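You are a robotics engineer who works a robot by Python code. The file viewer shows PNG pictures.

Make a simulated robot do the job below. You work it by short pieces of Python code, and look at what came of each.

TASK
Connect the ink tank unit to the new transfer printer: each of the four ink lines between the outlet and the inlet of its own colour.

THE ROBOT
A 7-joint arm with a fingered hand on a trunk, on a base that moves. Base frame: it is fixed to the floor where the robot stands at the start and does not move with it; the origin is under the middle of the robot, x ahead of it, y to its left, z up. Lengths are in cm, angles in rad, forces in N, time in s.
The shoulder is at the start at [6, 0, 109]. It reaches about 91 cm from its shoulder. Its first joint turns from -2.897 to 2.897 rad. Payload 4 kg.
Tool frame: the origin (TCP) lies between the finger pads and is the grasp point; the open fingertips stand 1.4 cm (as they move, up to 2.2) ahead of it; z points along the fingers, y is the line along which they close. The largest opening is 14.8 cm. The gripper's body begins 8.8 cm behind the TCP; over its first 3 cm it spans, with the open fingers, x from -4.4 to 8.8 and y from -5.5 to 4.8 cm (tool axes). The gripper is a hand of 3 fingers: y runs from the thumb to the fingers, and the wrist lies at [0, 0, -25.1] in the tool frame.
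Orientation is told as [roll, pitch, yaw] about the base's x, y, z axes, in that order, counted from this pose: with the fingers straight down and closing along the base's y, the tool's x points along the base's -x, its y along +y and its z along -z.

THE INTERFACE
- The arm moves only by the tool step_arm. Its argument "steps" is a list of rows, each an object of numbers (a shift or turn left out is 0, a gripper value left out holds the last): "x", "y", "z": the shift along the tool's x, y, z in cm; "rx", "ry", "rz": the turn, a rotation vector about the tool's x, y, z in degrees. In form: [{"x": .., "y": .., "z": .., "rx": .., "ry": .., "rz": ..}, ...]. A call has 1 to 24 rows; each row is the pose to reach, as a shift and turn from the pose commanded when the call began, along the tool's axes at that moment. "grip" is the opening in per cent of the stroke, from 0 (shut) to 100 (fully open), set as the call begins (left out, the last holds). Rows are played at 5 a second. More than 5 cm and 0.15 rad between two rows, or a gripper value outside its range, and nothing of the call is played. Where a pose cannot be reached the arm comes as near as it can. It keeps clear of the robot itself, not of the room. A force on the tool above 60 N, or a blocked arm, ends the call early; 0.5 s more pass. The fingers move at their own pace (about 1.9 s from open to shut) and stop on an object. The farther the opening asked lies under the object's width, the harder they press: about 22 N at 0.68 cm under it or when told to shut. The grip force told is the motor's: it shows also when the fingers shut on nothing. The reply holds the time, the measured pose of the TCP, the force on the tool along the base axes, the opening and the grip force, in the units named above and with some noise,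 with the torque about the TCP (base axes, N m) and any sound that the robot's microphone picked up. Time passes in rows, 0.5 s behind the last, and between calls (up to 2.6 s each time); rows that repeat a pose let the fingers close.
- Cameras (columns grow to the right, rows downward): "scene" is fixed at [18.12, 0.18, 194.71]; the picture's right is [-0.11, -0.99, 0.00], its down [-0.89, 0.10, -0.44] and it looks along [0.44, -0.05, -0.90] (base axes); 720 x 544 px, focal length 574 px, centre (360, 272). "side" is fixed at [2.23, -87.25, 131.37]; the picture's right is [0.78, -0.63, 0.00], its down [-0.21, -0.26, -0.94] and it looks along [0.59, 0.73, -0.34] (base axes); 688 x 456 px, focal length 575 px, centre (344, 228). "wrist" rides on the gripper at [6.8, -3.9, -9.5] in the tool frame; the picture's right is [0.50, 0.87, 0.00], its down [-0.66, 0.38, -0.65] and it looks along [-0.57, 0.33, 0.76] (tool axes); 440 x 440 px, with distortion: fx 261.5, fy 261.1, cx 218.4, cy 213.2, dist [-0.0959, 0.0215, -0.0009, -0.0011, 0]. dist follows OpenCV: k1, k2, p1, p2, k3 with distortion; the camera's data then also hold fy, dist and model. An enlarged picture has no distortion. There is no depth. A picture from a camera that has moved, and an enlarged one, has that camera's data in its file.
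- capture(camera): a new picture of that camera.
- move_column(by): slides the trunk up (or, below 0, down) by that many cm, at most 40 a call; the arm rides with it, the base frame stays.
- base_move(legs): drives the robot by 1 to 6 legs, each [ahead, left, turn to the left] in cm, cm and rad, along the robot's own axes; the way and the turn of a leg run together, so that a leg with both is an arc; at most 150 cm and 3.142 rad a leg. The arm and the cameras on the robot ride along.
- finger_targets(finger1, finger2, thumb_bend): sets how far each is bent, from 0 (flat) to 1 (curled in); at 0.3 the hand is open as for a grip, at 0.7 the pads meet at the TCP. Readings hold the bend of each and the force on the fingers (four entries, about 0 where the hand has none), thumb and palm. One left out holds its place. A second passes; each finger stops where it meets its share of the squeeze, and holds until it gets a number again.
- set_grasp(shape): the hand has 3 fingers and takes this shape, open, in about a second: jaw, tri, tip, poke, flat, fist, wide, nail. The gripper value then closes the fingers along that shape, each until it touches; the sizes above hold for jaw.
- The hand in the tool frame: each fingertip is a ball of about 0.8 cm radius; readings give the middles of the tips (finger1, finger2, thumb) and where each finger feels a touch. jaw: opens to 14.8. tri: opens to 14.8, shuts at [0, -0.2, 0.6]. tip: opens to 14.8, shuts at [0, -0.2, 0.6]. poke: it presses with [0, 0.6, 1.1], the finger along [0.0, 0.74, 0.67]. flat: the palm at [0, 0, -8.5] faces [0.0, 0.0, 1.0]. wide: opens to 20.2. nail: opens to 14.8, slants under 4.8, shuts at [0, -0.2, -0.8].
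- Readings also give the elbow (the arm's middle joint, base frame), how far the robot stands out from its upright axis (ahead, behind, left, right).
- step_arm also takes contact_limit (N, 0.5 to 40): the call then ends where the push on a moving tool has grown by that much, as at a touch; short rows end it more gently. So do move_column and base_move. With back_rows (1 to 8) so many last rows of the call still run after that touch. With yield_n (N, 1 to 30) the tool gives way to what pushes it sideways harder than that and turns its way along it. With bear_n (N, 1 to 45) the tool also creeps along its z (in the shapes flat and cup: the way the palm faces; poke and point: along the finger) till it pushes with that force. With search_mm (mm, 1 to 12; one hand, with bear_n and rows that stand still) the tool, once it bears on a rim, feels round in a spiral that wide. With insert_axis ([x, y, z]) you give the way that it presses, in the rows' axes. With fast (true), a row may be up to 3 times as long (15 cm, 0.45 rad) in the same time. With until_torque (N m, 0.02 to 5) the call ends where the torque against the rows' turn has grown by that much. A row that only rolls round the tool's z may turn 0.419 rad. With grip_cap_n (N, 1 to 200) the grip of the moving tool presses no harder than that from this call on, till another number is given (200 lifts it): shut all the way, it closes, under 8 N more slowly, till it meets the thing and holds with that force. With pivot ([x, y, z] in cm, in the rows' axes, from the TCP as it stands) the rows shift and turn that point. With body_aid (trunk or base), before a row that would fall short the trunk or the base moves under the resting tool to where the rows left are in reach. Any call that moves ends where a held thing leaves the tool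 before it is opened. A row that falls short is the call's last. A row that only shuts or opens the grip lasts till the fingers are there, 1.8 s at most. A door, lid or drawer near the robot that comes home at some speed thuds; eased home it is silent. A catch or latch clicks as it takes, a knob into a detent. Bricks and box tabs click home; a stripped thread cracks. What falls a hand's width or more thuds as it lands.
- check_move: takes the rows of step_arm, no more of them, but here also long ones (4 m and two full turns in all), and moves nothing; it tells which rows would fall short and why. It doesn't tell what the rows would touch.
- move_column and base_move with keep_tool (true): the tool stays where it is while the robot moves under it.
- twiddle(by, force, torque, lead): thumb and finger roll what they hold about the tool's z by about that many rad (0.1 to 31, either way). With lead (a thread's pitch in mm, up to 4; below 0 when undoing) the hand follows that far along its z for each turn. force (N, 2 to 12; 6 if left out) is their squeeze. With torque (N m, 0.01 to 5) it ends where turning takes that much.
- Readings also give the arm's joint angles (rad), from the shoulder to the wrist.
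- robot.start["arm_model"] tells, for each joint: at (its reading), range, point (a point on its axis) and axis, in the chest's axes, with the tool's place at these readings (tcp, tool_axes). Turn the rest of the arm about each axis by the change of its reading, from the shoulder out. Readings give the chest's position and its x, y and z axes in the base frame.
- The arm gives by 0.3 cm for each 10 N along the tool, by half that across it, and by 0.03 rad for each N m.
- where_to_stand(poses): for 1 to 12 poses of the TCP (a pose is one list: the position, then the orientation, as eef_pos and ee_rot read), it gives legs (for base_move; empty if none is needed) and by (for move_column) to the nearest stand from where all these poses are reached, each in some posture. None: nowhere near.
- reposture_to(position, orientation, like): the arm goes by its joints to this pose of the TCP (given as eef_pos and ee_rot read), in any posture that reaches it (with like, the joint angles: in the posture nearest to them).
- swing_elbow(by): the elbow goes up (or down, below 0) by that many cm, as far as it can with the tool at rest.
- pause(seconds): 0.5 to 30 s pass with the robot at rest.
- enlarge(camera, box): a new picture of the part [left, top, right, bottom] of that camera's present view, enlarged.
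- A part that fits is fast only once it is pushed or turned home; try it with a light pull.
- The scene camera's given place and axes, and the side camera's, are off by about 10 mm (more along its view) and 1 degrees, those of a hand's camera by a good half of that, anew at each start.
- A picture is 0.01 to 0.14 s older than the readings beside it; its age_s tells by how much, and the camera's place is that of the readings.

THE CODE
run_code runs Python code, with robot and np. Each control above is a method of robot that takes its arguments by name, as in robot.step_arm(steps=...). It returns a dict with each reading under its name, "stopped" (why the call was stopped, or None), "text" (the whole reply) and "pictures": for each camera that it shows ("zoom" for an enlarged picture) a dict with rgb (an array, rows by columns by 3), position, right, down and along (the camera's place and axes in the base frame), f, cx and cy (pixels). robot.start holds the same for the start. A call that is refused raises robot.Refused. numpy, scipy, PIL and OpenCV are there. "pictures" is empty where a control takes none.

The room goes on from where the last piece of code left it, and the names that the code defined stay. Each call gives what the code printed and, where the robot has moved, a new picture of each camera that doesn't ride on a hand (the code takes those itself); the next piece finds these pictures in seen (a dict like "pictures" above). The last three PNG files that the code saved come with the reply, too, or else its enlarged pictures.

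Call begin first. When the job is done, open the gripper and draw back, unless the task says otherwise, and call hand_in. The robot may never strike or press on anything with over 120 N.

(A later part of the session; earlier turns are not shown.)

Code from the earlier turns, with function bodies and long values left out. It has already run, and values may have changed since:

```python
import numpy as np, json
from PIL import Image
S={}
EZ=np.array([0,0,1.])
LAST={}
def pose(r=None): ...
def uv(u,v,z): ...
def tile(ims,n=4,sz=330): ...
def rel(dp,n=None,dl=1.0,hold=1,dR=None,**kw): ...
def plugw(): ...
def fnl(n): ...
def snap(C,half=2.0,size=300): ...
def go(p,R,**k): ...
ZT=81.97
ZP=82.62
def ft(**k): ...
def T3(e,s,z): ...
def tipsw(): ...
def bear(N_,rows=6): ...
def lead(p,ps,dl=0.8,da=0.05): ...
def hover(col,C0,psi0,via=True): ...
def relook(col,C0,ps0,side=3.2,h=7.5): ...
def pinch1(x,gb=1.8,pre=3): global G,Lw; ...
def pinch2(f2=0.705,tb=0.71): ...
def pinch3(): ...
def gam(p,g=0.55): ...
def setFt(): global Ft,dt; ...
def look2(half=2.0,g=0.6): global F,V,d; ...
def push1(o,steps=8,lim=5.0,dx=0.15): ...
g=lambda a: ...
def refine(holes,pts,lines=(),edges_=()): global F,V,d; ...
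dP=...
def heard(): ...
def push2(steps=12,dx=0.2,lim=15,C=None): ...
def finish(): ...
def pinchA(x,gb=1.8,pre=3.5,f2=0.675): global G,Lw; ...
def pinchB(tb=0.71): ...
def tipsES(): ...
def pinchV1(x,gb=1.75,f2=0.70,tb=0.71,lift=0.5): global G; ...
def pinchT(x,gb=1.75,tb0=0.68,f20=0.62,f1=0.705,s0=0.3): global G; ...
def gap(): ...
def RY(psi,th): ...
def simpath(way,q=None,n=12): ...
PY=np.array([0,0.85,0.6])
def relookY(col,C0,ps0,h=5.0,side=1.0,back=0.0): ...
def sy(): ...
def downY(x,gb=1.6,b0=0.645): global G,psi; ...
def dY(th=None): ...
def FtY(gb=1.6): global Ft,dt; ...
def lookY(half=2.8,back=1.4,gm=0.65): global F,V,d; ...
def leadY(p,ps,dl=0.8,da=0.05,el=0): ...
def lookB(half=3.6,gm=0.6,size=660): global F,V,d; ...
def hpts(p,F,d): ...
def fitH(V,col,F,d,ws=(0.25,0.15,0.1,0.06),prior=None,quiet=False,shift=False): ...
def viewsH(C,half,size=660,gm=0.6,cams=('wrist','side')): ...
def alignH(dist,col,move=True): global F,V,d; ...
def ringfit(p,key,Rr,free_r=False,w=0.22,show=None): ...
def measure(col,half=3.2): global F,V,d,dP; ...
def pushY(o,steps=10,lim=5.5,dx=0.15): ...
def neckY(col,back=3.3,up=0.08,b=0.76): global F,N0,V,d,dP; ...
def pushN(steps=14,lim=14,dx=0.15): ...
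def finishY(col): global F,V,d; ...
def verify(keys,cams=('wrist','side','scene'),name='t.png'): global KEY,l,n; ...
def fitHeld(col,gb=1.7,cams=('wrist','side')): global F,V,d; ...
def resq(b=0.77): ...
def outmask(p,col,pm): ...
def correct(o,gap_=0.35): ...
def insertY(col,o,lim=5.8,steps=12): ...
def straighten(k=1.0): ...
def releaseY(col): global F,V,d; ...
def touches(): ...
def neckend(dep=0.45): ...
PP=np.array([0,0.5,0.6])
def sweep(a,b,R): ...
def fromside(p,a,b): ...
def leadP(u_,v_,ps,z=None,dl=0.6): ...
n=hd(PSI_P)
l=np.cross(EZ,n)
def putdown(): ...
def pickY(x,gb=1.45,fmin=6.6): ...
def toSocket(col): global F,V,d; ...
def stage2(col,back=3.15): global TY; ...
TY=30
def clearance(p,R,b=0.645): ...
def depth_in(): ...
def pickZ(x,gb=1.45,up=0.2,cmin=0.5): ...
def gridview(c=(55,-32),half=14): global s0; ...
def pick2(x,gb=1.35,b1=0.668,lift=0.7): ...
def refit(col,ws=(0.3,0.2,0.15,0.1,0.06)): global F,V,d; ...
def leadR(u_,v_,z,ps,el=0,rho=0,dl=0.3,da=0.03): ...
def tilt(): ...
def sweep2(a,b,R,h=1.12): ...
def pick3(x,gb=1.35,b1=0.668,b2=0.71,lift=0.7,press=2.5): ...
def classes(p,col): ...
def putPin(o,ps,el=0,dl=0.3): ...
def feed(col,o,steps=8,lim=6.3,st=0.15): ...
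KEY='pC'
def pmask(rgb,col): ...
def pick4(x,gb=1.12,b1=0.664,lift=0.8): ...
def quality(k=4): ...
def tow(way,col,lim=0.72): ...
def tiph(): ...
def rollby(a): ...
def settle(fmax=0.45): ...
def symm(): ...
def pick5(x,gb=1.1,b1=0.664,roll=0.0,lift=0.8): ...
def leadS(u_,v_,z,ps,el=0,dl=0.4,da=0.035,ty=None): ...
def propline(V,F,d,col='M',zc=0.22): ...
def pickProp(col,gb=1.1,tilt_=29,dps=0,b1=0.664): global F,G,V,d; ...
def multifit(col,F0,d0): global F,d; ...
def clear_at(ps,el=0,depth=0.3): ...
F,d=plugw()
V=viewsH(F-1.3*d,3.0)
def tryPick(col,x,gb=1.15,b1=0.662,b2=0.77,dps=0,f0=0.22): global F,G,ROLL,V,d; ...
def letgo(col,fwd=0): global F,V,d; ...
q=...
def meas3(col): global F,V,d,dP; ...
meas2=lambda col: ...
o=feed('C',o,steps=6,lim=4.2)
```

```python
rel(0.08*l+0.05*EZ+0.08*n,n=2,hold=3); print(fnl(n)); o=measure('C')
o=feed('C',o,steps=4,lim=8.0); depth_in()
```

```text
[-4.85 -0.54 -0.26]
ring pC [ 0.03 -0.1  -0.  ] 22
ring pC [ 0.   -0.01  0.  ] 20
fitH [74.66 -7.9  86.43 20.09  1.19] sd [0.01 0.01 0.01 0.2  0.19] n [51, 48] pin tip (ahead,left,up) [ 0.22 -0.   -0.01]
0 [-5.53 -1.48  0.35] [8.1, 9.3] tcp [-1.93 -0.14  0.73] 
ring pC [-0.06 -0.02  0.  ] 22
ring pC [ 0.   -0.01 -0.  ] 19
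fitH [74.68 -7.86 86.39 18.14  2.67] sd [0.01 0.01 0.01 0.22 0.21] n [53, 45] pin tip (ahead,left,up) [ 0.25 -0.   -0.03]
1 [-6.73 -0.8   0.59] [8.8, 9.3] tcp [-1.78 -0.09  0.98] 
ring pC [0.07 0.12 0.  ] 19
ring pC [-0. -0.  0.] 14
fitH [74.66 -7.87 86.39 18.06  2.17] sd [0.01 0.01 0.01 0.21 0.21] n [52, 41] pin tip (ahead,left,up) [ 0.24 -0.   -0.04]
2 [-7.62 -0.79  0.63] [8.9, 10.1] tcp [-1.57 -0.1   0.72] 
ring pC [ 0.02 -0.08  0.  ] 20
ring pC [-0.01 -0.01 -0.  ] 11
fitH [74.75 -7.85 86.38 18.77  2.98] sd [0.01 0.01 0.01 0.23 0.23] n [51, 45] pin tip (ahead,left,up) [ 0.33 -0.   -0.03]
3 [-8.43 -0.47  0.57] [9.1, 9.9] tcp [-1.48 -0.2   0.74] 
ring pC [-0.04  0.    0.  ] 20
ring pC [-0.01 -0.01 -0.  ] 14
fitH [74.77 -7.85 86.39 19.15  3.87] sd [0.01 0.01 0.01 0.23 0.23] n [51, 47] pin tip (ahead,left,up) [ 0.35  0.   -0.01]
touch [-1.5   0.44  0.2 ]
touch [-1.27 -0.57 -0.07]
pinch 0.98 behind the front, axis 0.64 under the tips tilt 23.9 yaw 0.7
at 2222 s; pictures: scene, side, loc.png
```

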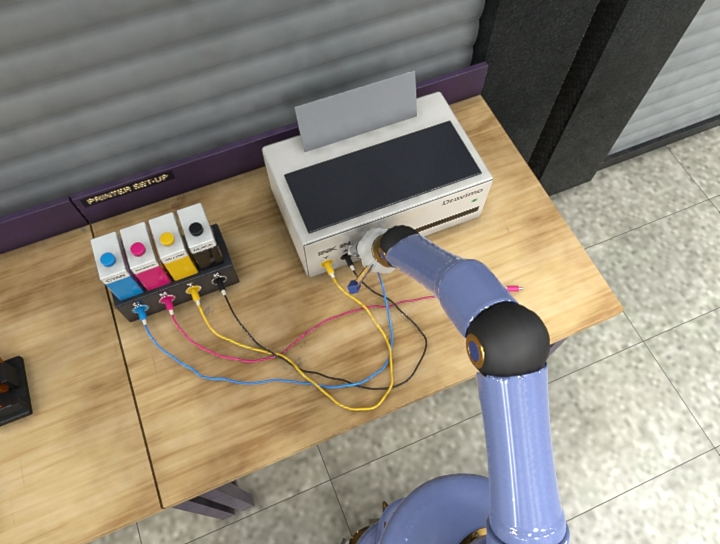

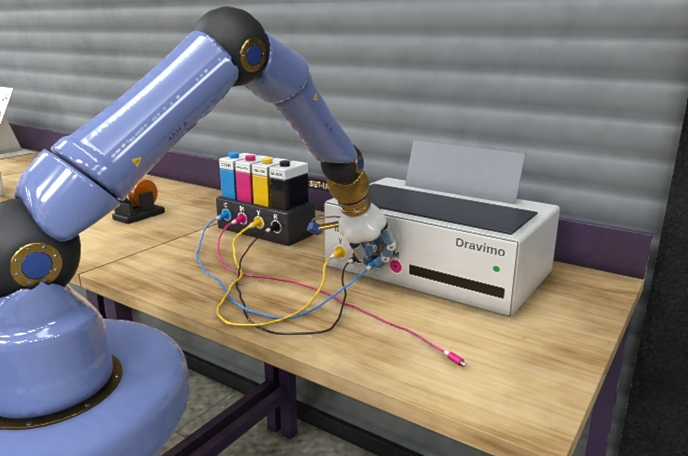

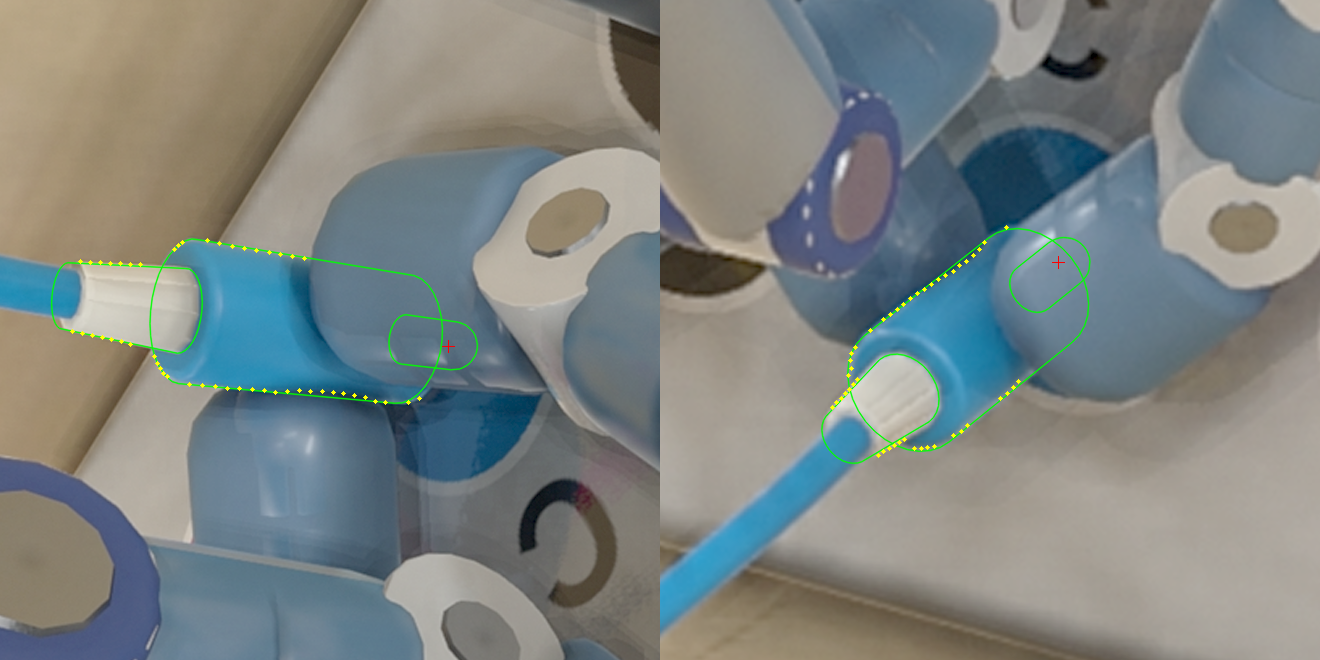

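```python
releaseY('C')
```

```text
[-1.06 -1.13 -0.59]
pos [73.49 -8.42 87.17] F [-1.47, -1.08, -0.09] b [0.66, 0.7, 1.0] ff [0.1, 3.5, 0.0] tips [[1.58, 0.59, 0.5], [-0.87, 0.76, 0.48]] touch [None, [-2.33, 2.29, -0.5]] gap 2.46 h [5.03, 5.13]  
pos [72.8  -8.51 87.35] F [0.13, -0.19, -0.04] b [0.66, 0.66, 1.0] ff [0.0, 0.0, 0.1] tips [[1.41, 0.8, 0.59], [-1.33, 0.68, 0.55]] touch [None, None] gap 2.74 h [5.23, 5.22]  
ring pC [ 0.02 -0.    0.  ] 32
ring pC [-0. -0.  0.] 32
fitH [74.74 -7.78 86.4  15.88  3.37] sd [0.01 0.01 0.01 0.16 0.16] n [55, 48] pin tip (ahead,left,up) [ 0.34  0.02 -0.  ]
at 2230 s; pictures: scene, side, loc.png
```

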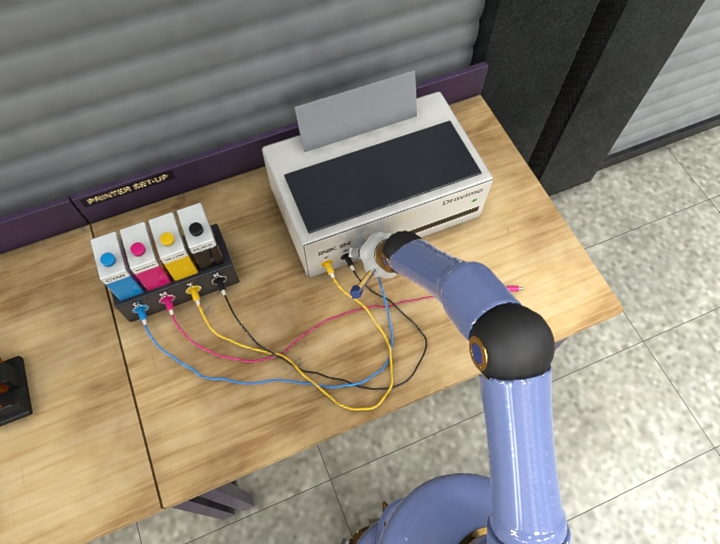

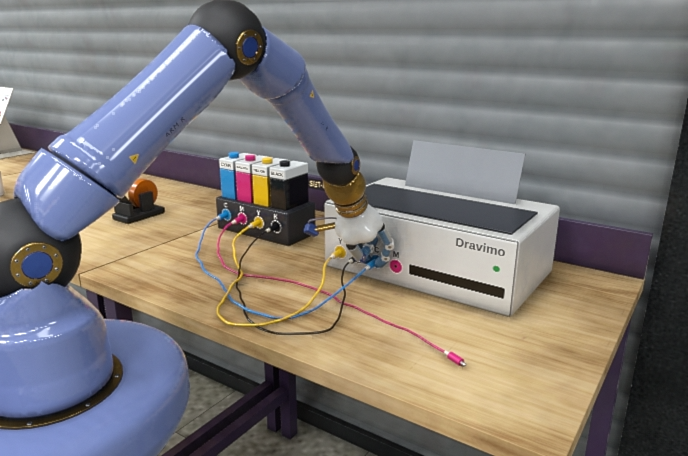

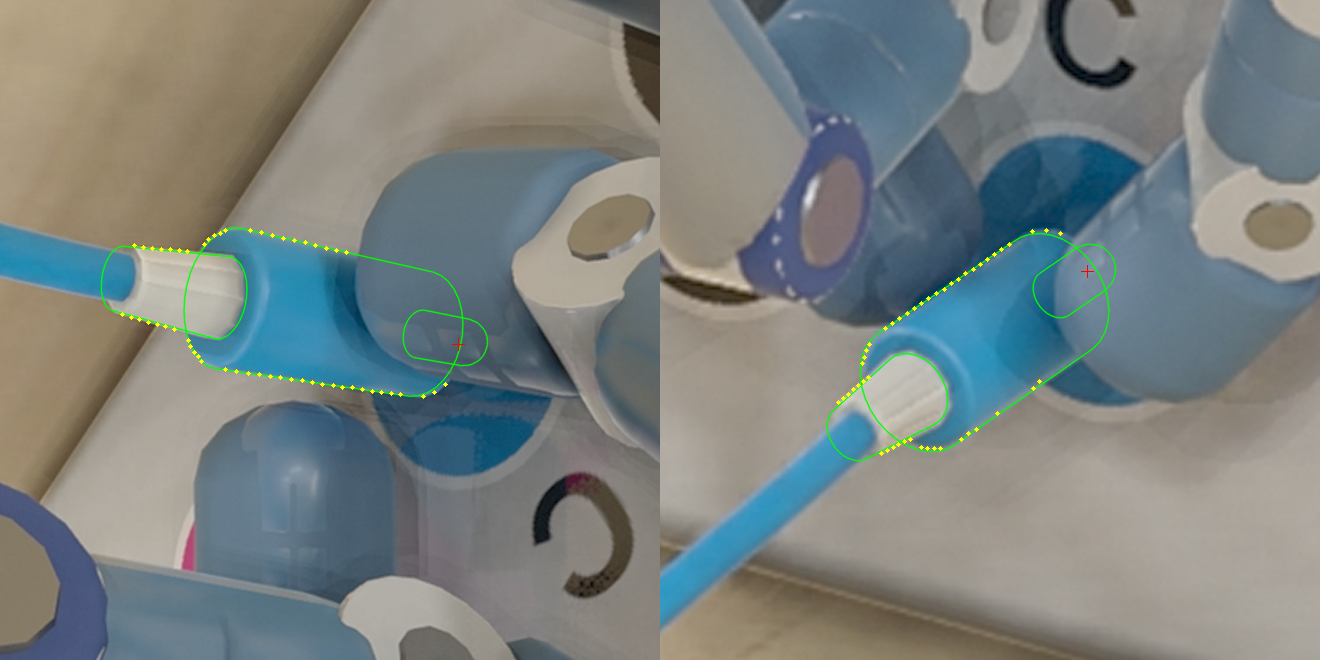

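```python
ok=stage2('C'); print(ok)
```

```text
ring pC [ 0.   -0.02  0.  ] 35
ring pC [-0. -0.  0.] 31
fitH [74.77 -7.76 86.44 16.23  3.87] sd [0.01 0.01 0.01 0.24 0.2 ] n [44, 39] pin tip (ahead,left,up) [0.37 0.04 0.04]
err [-0.13  0.    0.07]
pos [71.42 -8.61 86.6 ] F [0.02, -0.04, -0.07] b [0.65, 0.65, 1.0] ff [0.0, 0.1, 0.1] tips [[1.45, 0.78, 0.59], [-1.48, 0.86, 0.58]] touch [None, None] gap 2.93 h [4.43, 4.47]  
off axis [-0.05  0.23]
pos [71.58 -8.67 86.6 ] F [3.51, 0.99, 0.3] b [0.68, 0.68, 1.0] ff [7.6, 7.9, 0.1] tips [[1.11, 0.44, 0.53], [-1.14, 0.33, 0.56]] touch [[0.59, 0.47, 0.56], [-0.69, 0.4, 0.5]] gap 2.25 h [4.34, 4.27]  
[ 3.65 -0.04  0.3 ]
touch [-3.18  0.64 -0.15]
touch [-3.27 -0.64 -0.12]
[ 0.22  0.56 -0.54]
[-0.61  0.12 -0.12]
touch [-3.35  0.6   0.17]
touch [-3.25 -0.73  0.35]
0 [-1.52  0.37 -0.22] tips at [-3.21 -0.14  0.19] gap 2.41 [0.7, 0.69] [8.0, 7.9] [] 
touch [-3.2  0.5  0.1]
touch [-3.14 -0.7   0.22]
ring pC [-0.04 -0.07  0.  ] 26
ring pC [-0. -0.  0.] 29
False
at 2240 s; pictures: scene, side, loc.png, t.png, t2.png
```

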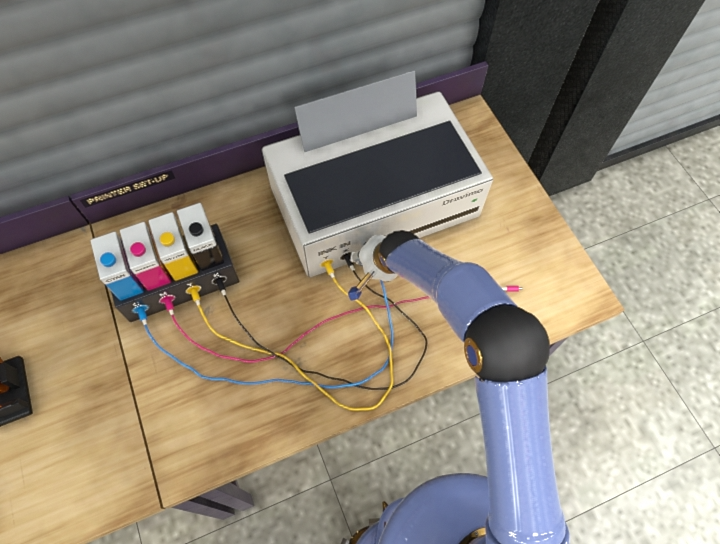

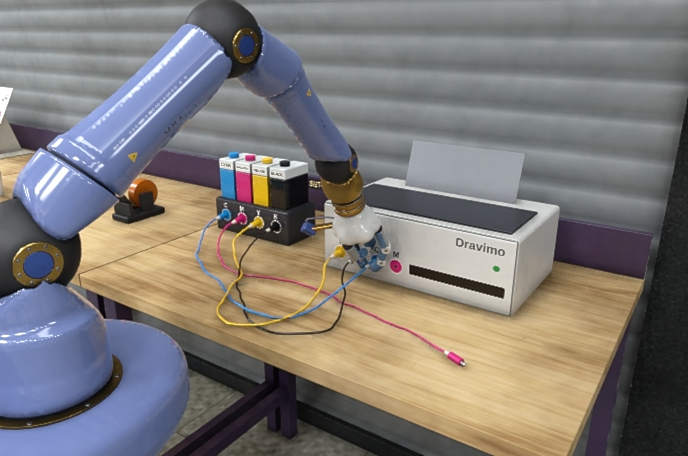

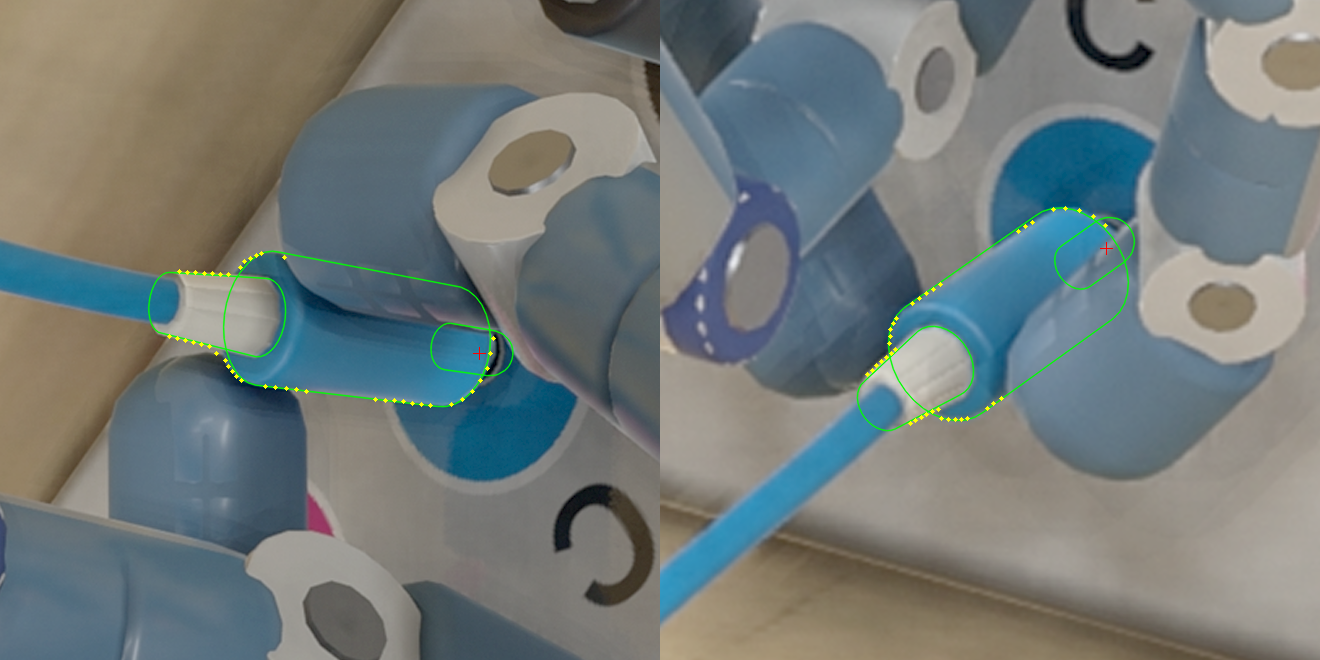

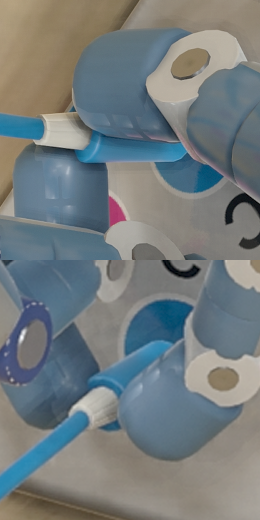

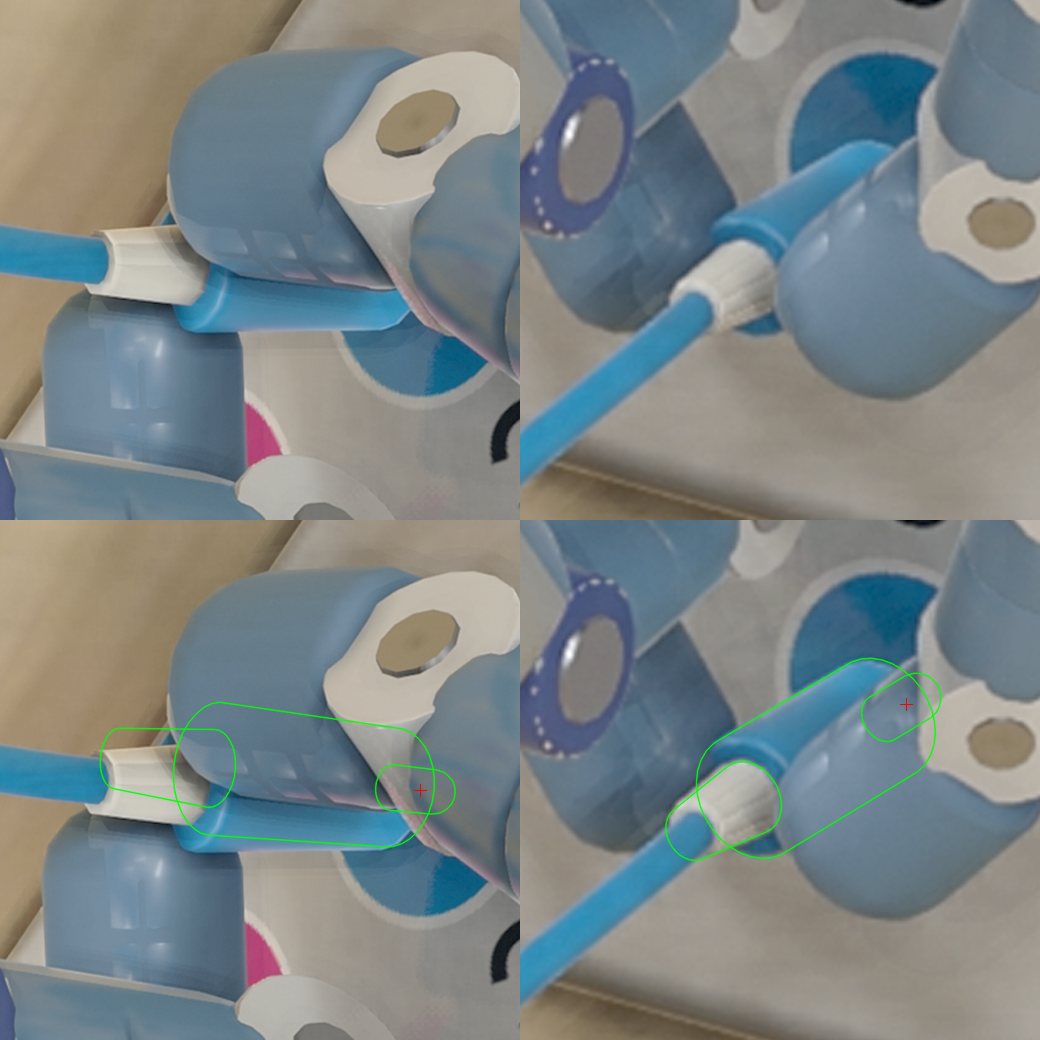

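```python
def pushN2(steps=14,lim=14,dx=0.15,gmax=2.75):
    C=S[KEY]-2.0*n; ims=[]; snapped=False
    for i in range(steps):
        rel(dx*n,n=2,hold=3,contact_limit=10); t=tipsw(); m=(t[0]+t[1])/2-S[KEY]
        print(i,fnl(n),'tips at',np.array([m@n,m@l,m[2]]),'gap %.2f'%np.linalg.norm(t[0]-t[1]),LAST['finger forces'][:2],heard(),LAST['stopped'] or ''); ims.append(g(snap(C,2.8,260)))
        if any('snap' in h or 'click' in h for h in heard()): snapped=True
        if LAST['stopped'] or fnl(n)[0]<-lim or (snapped and fnl(n)[0]<-10) or min(LAST['finger forces'][:2])<2 or np.linalg.norm(t[0]-t[1])>gmax or m@n>-2.0: break
    Image.fromarray(tile(ims[-10:],min(5,len(ims[-10:])),260)).save('t.png'); return snapped
rel(0.12*l+0.05*n,n=2,hold=2); print(fnl(n))
ok=pushN2(steps=14,lim=13.5); touches(); neckend(0.75 if ok else 0.45); print(ok)
```

```text
[-2.   -0.15 -0.64]
0 [-3.09  0.05 -0.25] tips at [-3.09 -0.04  0.29] gap 2.48 [8.2, 8.5] [] 
1 [-4.62 -0.14 -0.01] tips at [-3.08  0.03  0.34] gap 2.45 [8.3, 8.8] [] 
2 [-5.29 -0.08 -0.2 ] tips at [-3.24 -0.04  0.41] gap 2.41 [8.4, 8.9] [] 
3 [-6.1   0.23  0.26] tips at [-3.06  0.    0.36] gap 2.43 [8.7, 9.1] [] 
4 [-7.44  0.05  0.39] tips at [-2.92 -0.04  0.4 ] gap 2.43 [8.9, 9.3] [] 
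5 [-8.96 -0.05  0.54] tips at [-2.83 -0.01  0.32] gap 2.36 [9.0, 9.4] [] 
6 [-9.23 -0.23  0.26] tips at [-2.8  -0.04  0.29] gap 2.37 [9.2, 9.6] [] 
7 [-10.79   0.51   0.43] tips at [-2.87  0.07  0.15] gap 2.26 [9.6, 9.7] [] 
8 [-10.99   0.02   0.34] tips at [-2.81  0.1   0.2 ] gap 2.26 [9.5, 9.8] [] 
9 [-11.91   0.62   0.78] tips at [-2.59  0.17  0.27] gap 2.31 [9.7, 9.9] [] 
10 [-9.06  0.24  0.47] tips at [-2.33 -0.05  0.33] gap 2.23 [9.5, 9.8] ['heard: snap'] 
11 [-9.72  0.55  0.13] tips at [-2.21  0.1   0.26] gap 2.23 [9.7, 9.6] [] 
12 [-11.6   -0.68  -0.36] tips at [-2.34  0.09  0.38] gap 2.34 [9.1, 10.1] [] 
touch [-2.17  0.83  0.29]
touch [-2.4  -0.49  0.21]
ring pC [-0.03  0.   -0.  ] 21
ring pC [-0.   -0.01 -0.  ] 24
True
at 2257 s; pictures: scene, side, t.png, t2.png
```

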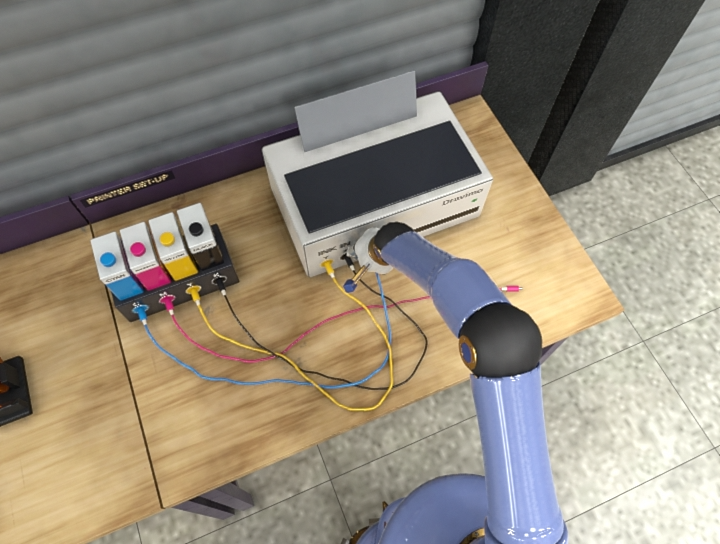

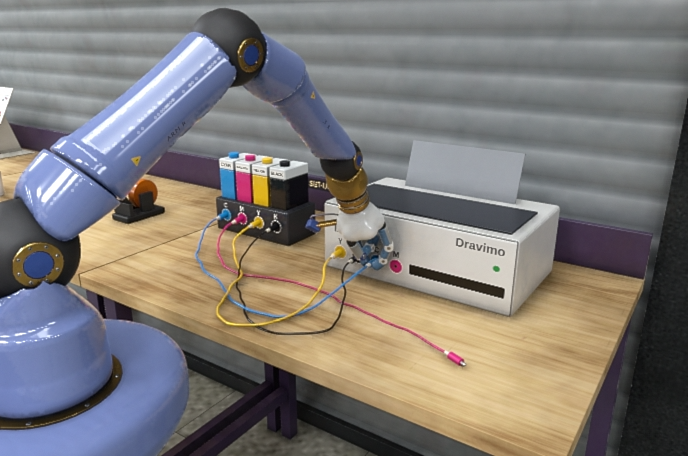

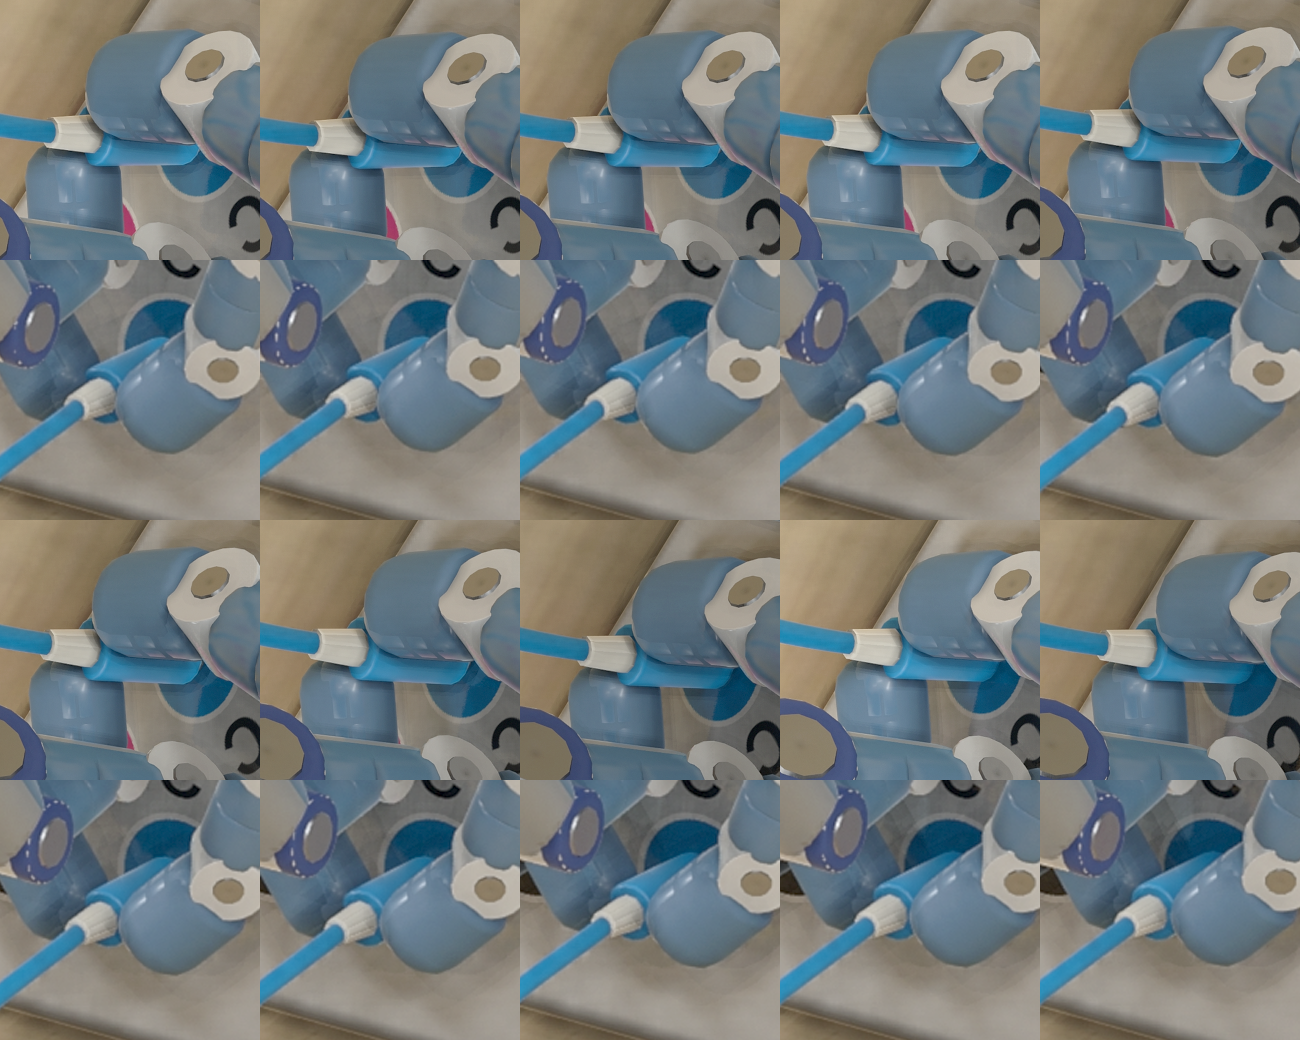

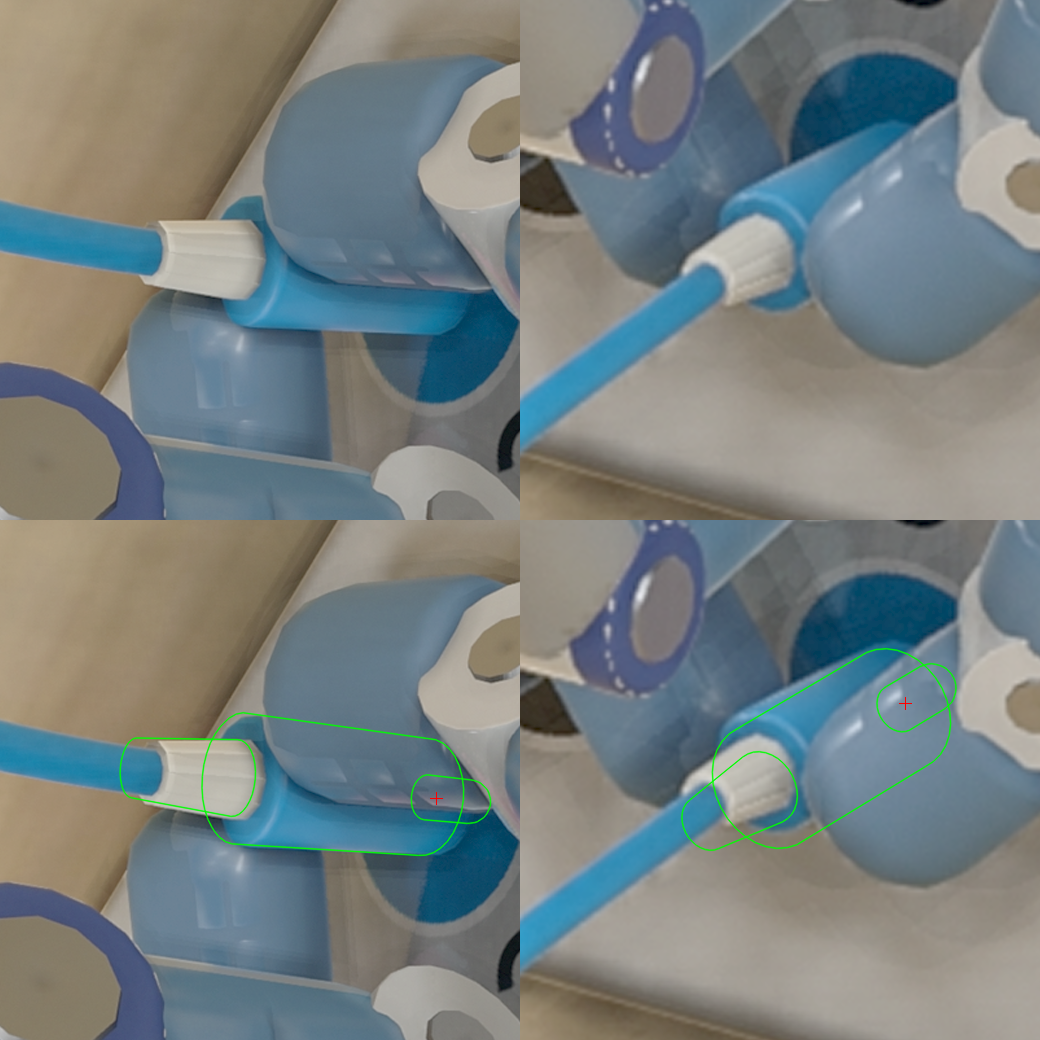

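```python
rel(-0.12*EZ,n=2,hold=1)
finishY('C'); gridview((54,-38),half=15)
```

```text
-10.0 -7.6 -6.3 -4.5 -2.7 -1.7 -0.8 1.5 2.7 [] None
pos [72.76 -8.15 86.9 ] F [0.15, 0.24, 0.19] b [0.63, 0.63, 1.0] ff [0.0, 0.0, 0.0] tips [[1.85, 1.11, 0.62], [-1.82, 1.02, 0.56]] touch [None, None] gap 3.67 h [4.84, 4.86]  
pos [71.96 -8.52 89.13] F [-0.39, 0.14, -0.03] b [0.63, 0.63, 1.0] ff [0.1, 0.0, 0.1] tips [[1.83, 1.11, 0.64], [-1.82, 1.02, 0.56]] touch [None, None] gap 3.65 h [7.06, 7.09]  
ring pC [-0.07 -0.02  0.  ] 41
ring pC [ 0. -0. -0.] 56
fitH [75.24 -7.66 86.45 16.16  0.43] sd [0.01 0.01 0.01 0.15 0.16] n [57, 46] pin tip (ahead,left,up) [ 0.85  0.   -0.  ]
pos [70.57 -9.   93.28] F [0.6, 0.1, 0.2] b [0.63, 0.63, 1.0] ff [0.0, 0.0, 0.0] tips [[1.83, 1.11, 0.64], [-1.82, 1.02, 0.56]] touch [None, None] gap 3.65 h [11.21, 11.24]
at 2274 s; pictures: scene, side, loc.png, t.png
```

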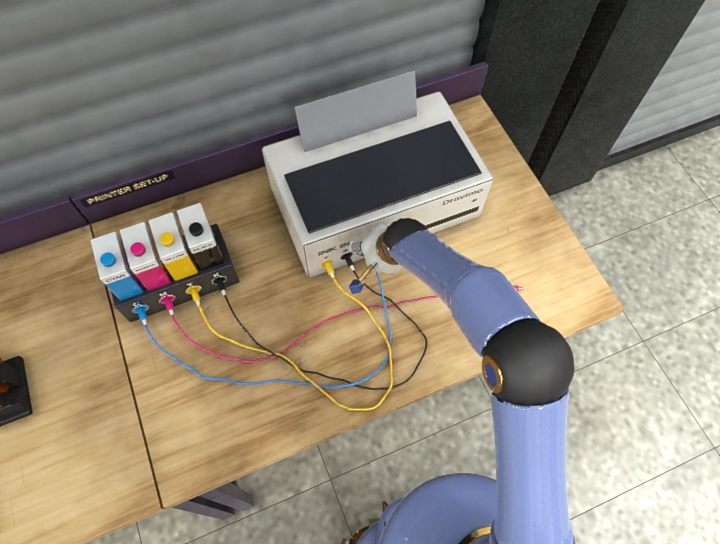

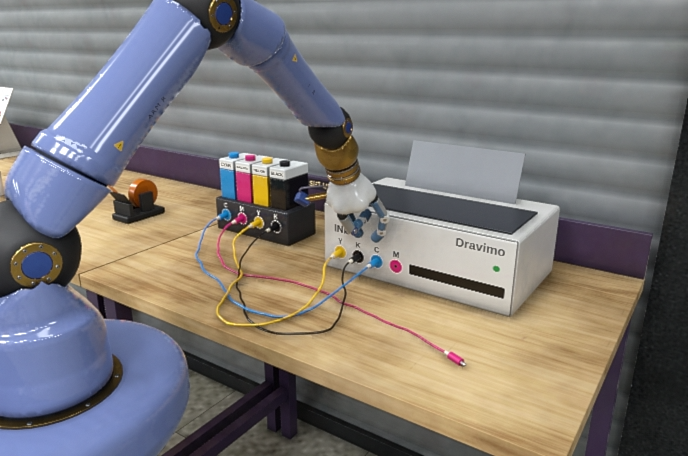

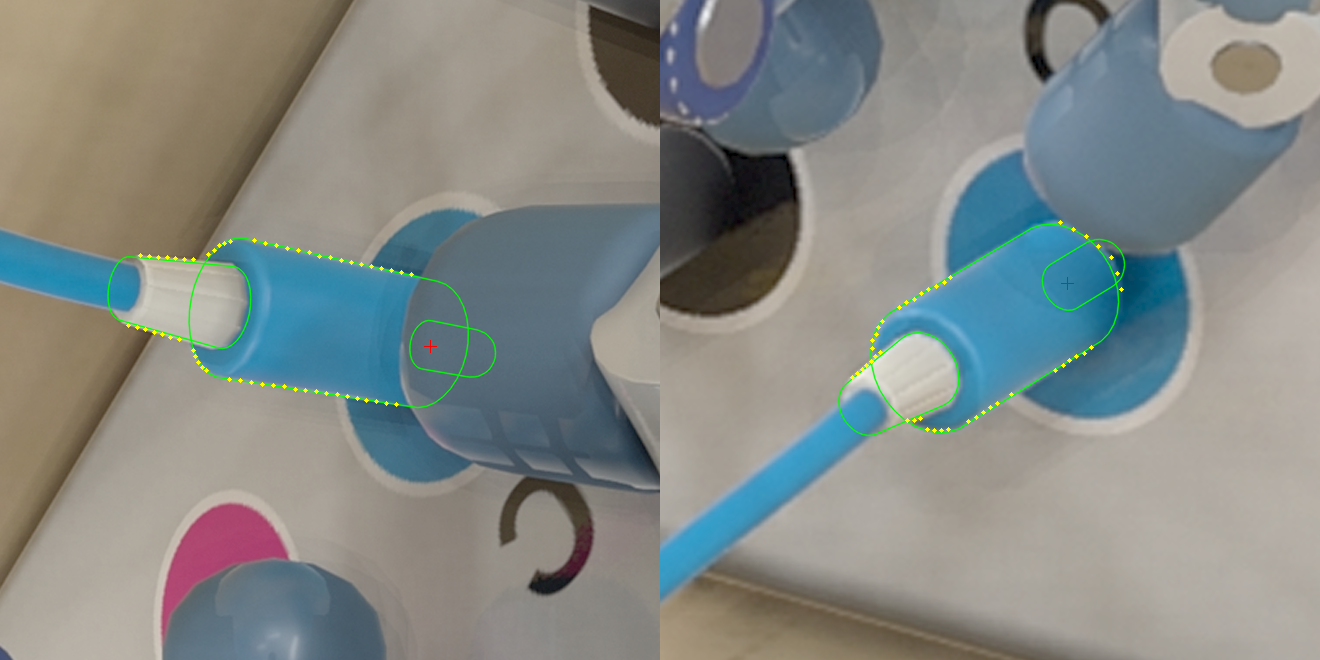

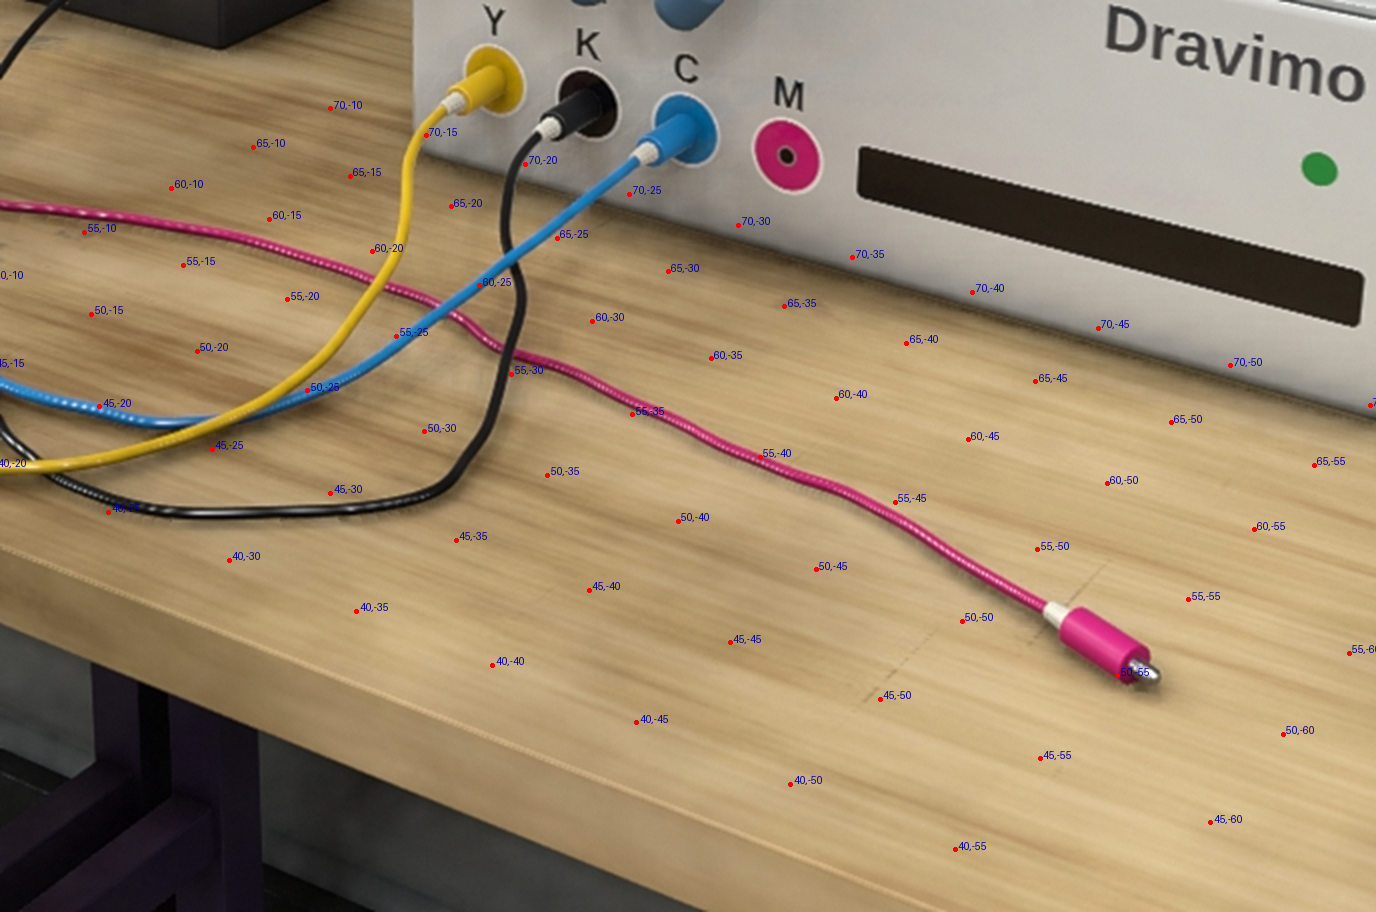

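```python
KEY='pM'
rel(-4*n,n=4); ft(finger1=0.69,finger2=0.69)
def sweep3(a,b,R,h=1.12):
    A=uv(*a,ZT+2.6); P=pose()[0]; tg=A-R@PP
    go(np.r_[tg[:2],max(P[2],tg[2])],R,dl=1.2,contact_limit=3); go(tg,R,dl=0.8,contact_limit=3)
    rel([0,0,-2.0],n=20,contact_limit=1.2); sy(); rel([0,0,0.1],n=1)
    dv=uv(*b,0)-uv(*a,0); k=int(np.ceil(np.linalg.norm(dv)/2.4))
    for i in range(k):
        hh=min(tiph()); fz=LAST['ft_force'][2]; dz=0.06 if fz>2 else np.clip(h-hh,-0.08,0.06)
        rel(dv/k+dz*EZ,n=6,hold=1,contact_limit=6); sy()
        if LAST['stopped']: break
    rel(-0.8*dv/np.linalg.norm(dv),n=2); rel([0,0,4.5],n=5)
sweep3((59.5,-38.8),(45.5,-38.8),RY(16,25))
R=RY(0,TY); go(uv(58,-52,ZP+11)-R@PY,R,dl=1.5,da=0.08,contact_limit=5); gridview((54,-36),half=15)
```

```text
pos [ 67.09 -21.43  83.42] F [0.5, -0.2, 1.3] b [0.69, 0.69, 1.0] ff [0.3, 0.8, 0.1] tips [[0.75, 0.51, 0.59], [-0.75, 0.56, 0.51]] touch [[1.0, 0.04, 1.51], [-0.95, 0.04, 1.48]] gap 1.50 h [1.13, 1.23] STOP stopped in row 18: the force on the tool changed by as much  
pos [ 64.82 -22.09  83.43] F [0.8, 0.2, 0.9] b [0.69, 0.7, 1.0] ff [0.5, 0.1, 0.0] tips [[0.75, 0.51, 0.59], [-0.81, 0.42, 0.47]] touch [[0.89, 0.01, 1.45], None] gap 1.57 h [1.14, 1.21]  
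pos [ 62.54 -22.81  83.42] F [0.1, 1.3, 0.2] b [0.69, 0.69, 1.0] ff [0.3, 0.1, 0.0] tips [[0.95, 0.35, 0.54], [-0.78, 0.36, 0.69]] touch [None, None] gap 1.74 h [1.1, 0.98]  
pos [ 60.42 -23.47  83.42] F [0.1, 0.0, 0.4] b [0.69, 0.69, 1.0] ff [0.1, 0.1, 0.0] tips [[0.83, 0.48, 0.65], [-0.83, 0.51, 0.63]] touch [None, None] gap 1.66 h [1.06, 1.09]  
pos [ 58.07 -23.84  83.47] F [-0.1, 0.7, 0.9] b [0.69, 0.69, 1.0] ff [0.1, 0.0, 0.0] tips [[0.91, 0.51, 0.58], [-0.83, 0.51, 0.63]] touch [None, None] gap 1.74 h [1.19, 1.14]  
pos [ 55.97 -24.64  83.49] F [0.5, -0.5, -0.3] b [0.69, 0.69, 1.0] ff [0.0, 0.1, 0.0] tips [[0.91, 0.51, 0.58], [-0.83, 0.51, 0.63]] touch [None, None] gap 1.74 h [1.21, 1.16]  
pos [ 53.53 -25.38  83.6 ] F [-0.5, 0.3, 0.1] b [0.69, 0.69, 1.0] ff [0.0, 0.0, 0.1] tips [[0.97, 0.64, 0.59], [-0.83, 0.51, 0.63]] touch [None, None] gap 1.81 h [1.36, 1.27]  
pose error 0.38 0.34
at 2312 s; pictures: scene, side, t.png
```

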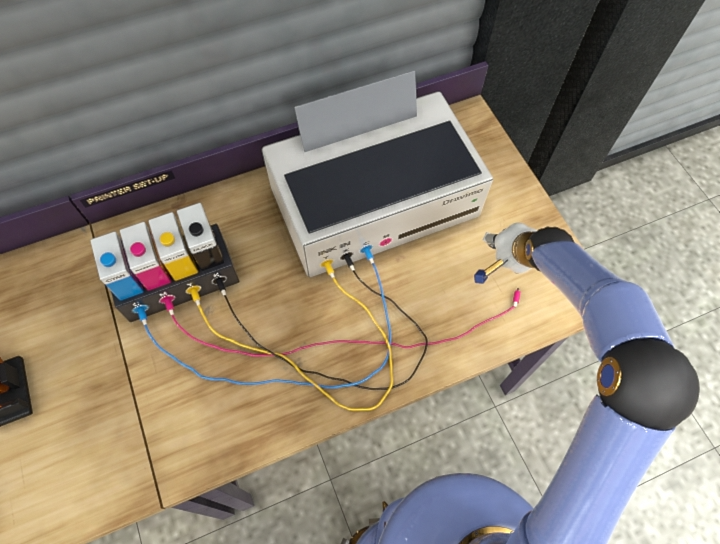

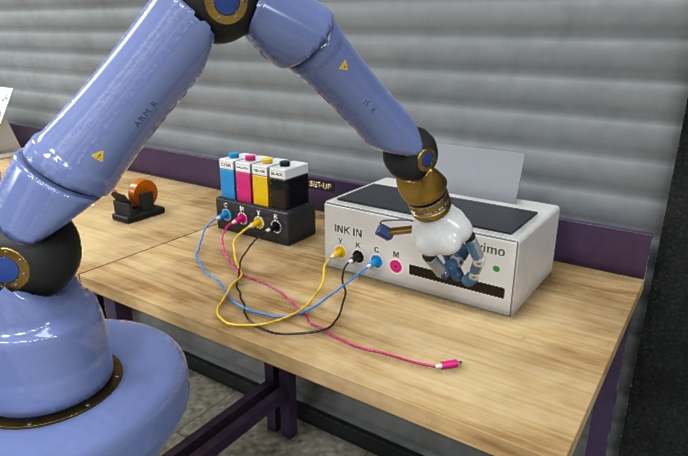

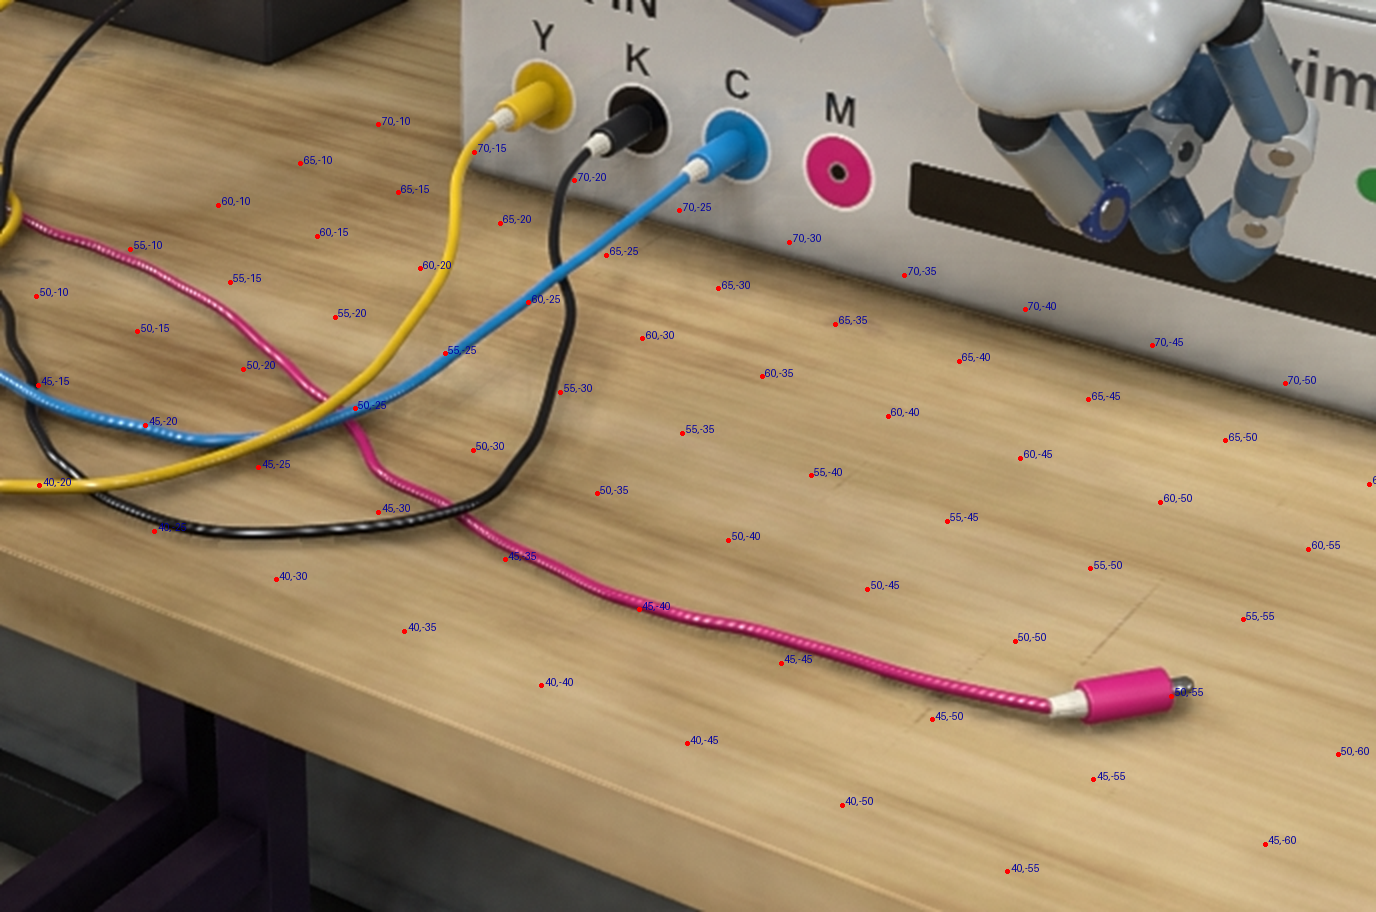

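```python
import inspect
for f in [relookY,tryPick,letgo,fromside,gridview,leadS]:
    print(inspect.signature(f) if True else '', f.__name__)
gridview((50,-52),12)
print(fnl() if callable(fnl) else fnl)
```

```text
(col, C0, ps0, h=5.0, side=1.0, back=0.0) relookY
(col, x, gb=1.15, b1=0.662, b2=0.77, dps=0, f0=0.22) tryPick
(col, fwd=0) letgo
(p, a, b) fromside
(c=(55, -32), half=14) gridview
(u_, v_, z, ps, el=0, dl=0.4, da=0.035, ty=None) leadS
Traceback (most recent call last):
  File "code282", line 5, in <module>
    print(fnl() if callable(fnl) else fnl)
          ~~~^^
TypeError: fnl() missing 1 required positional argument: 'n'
at 2312 s; pictures: t.png
```

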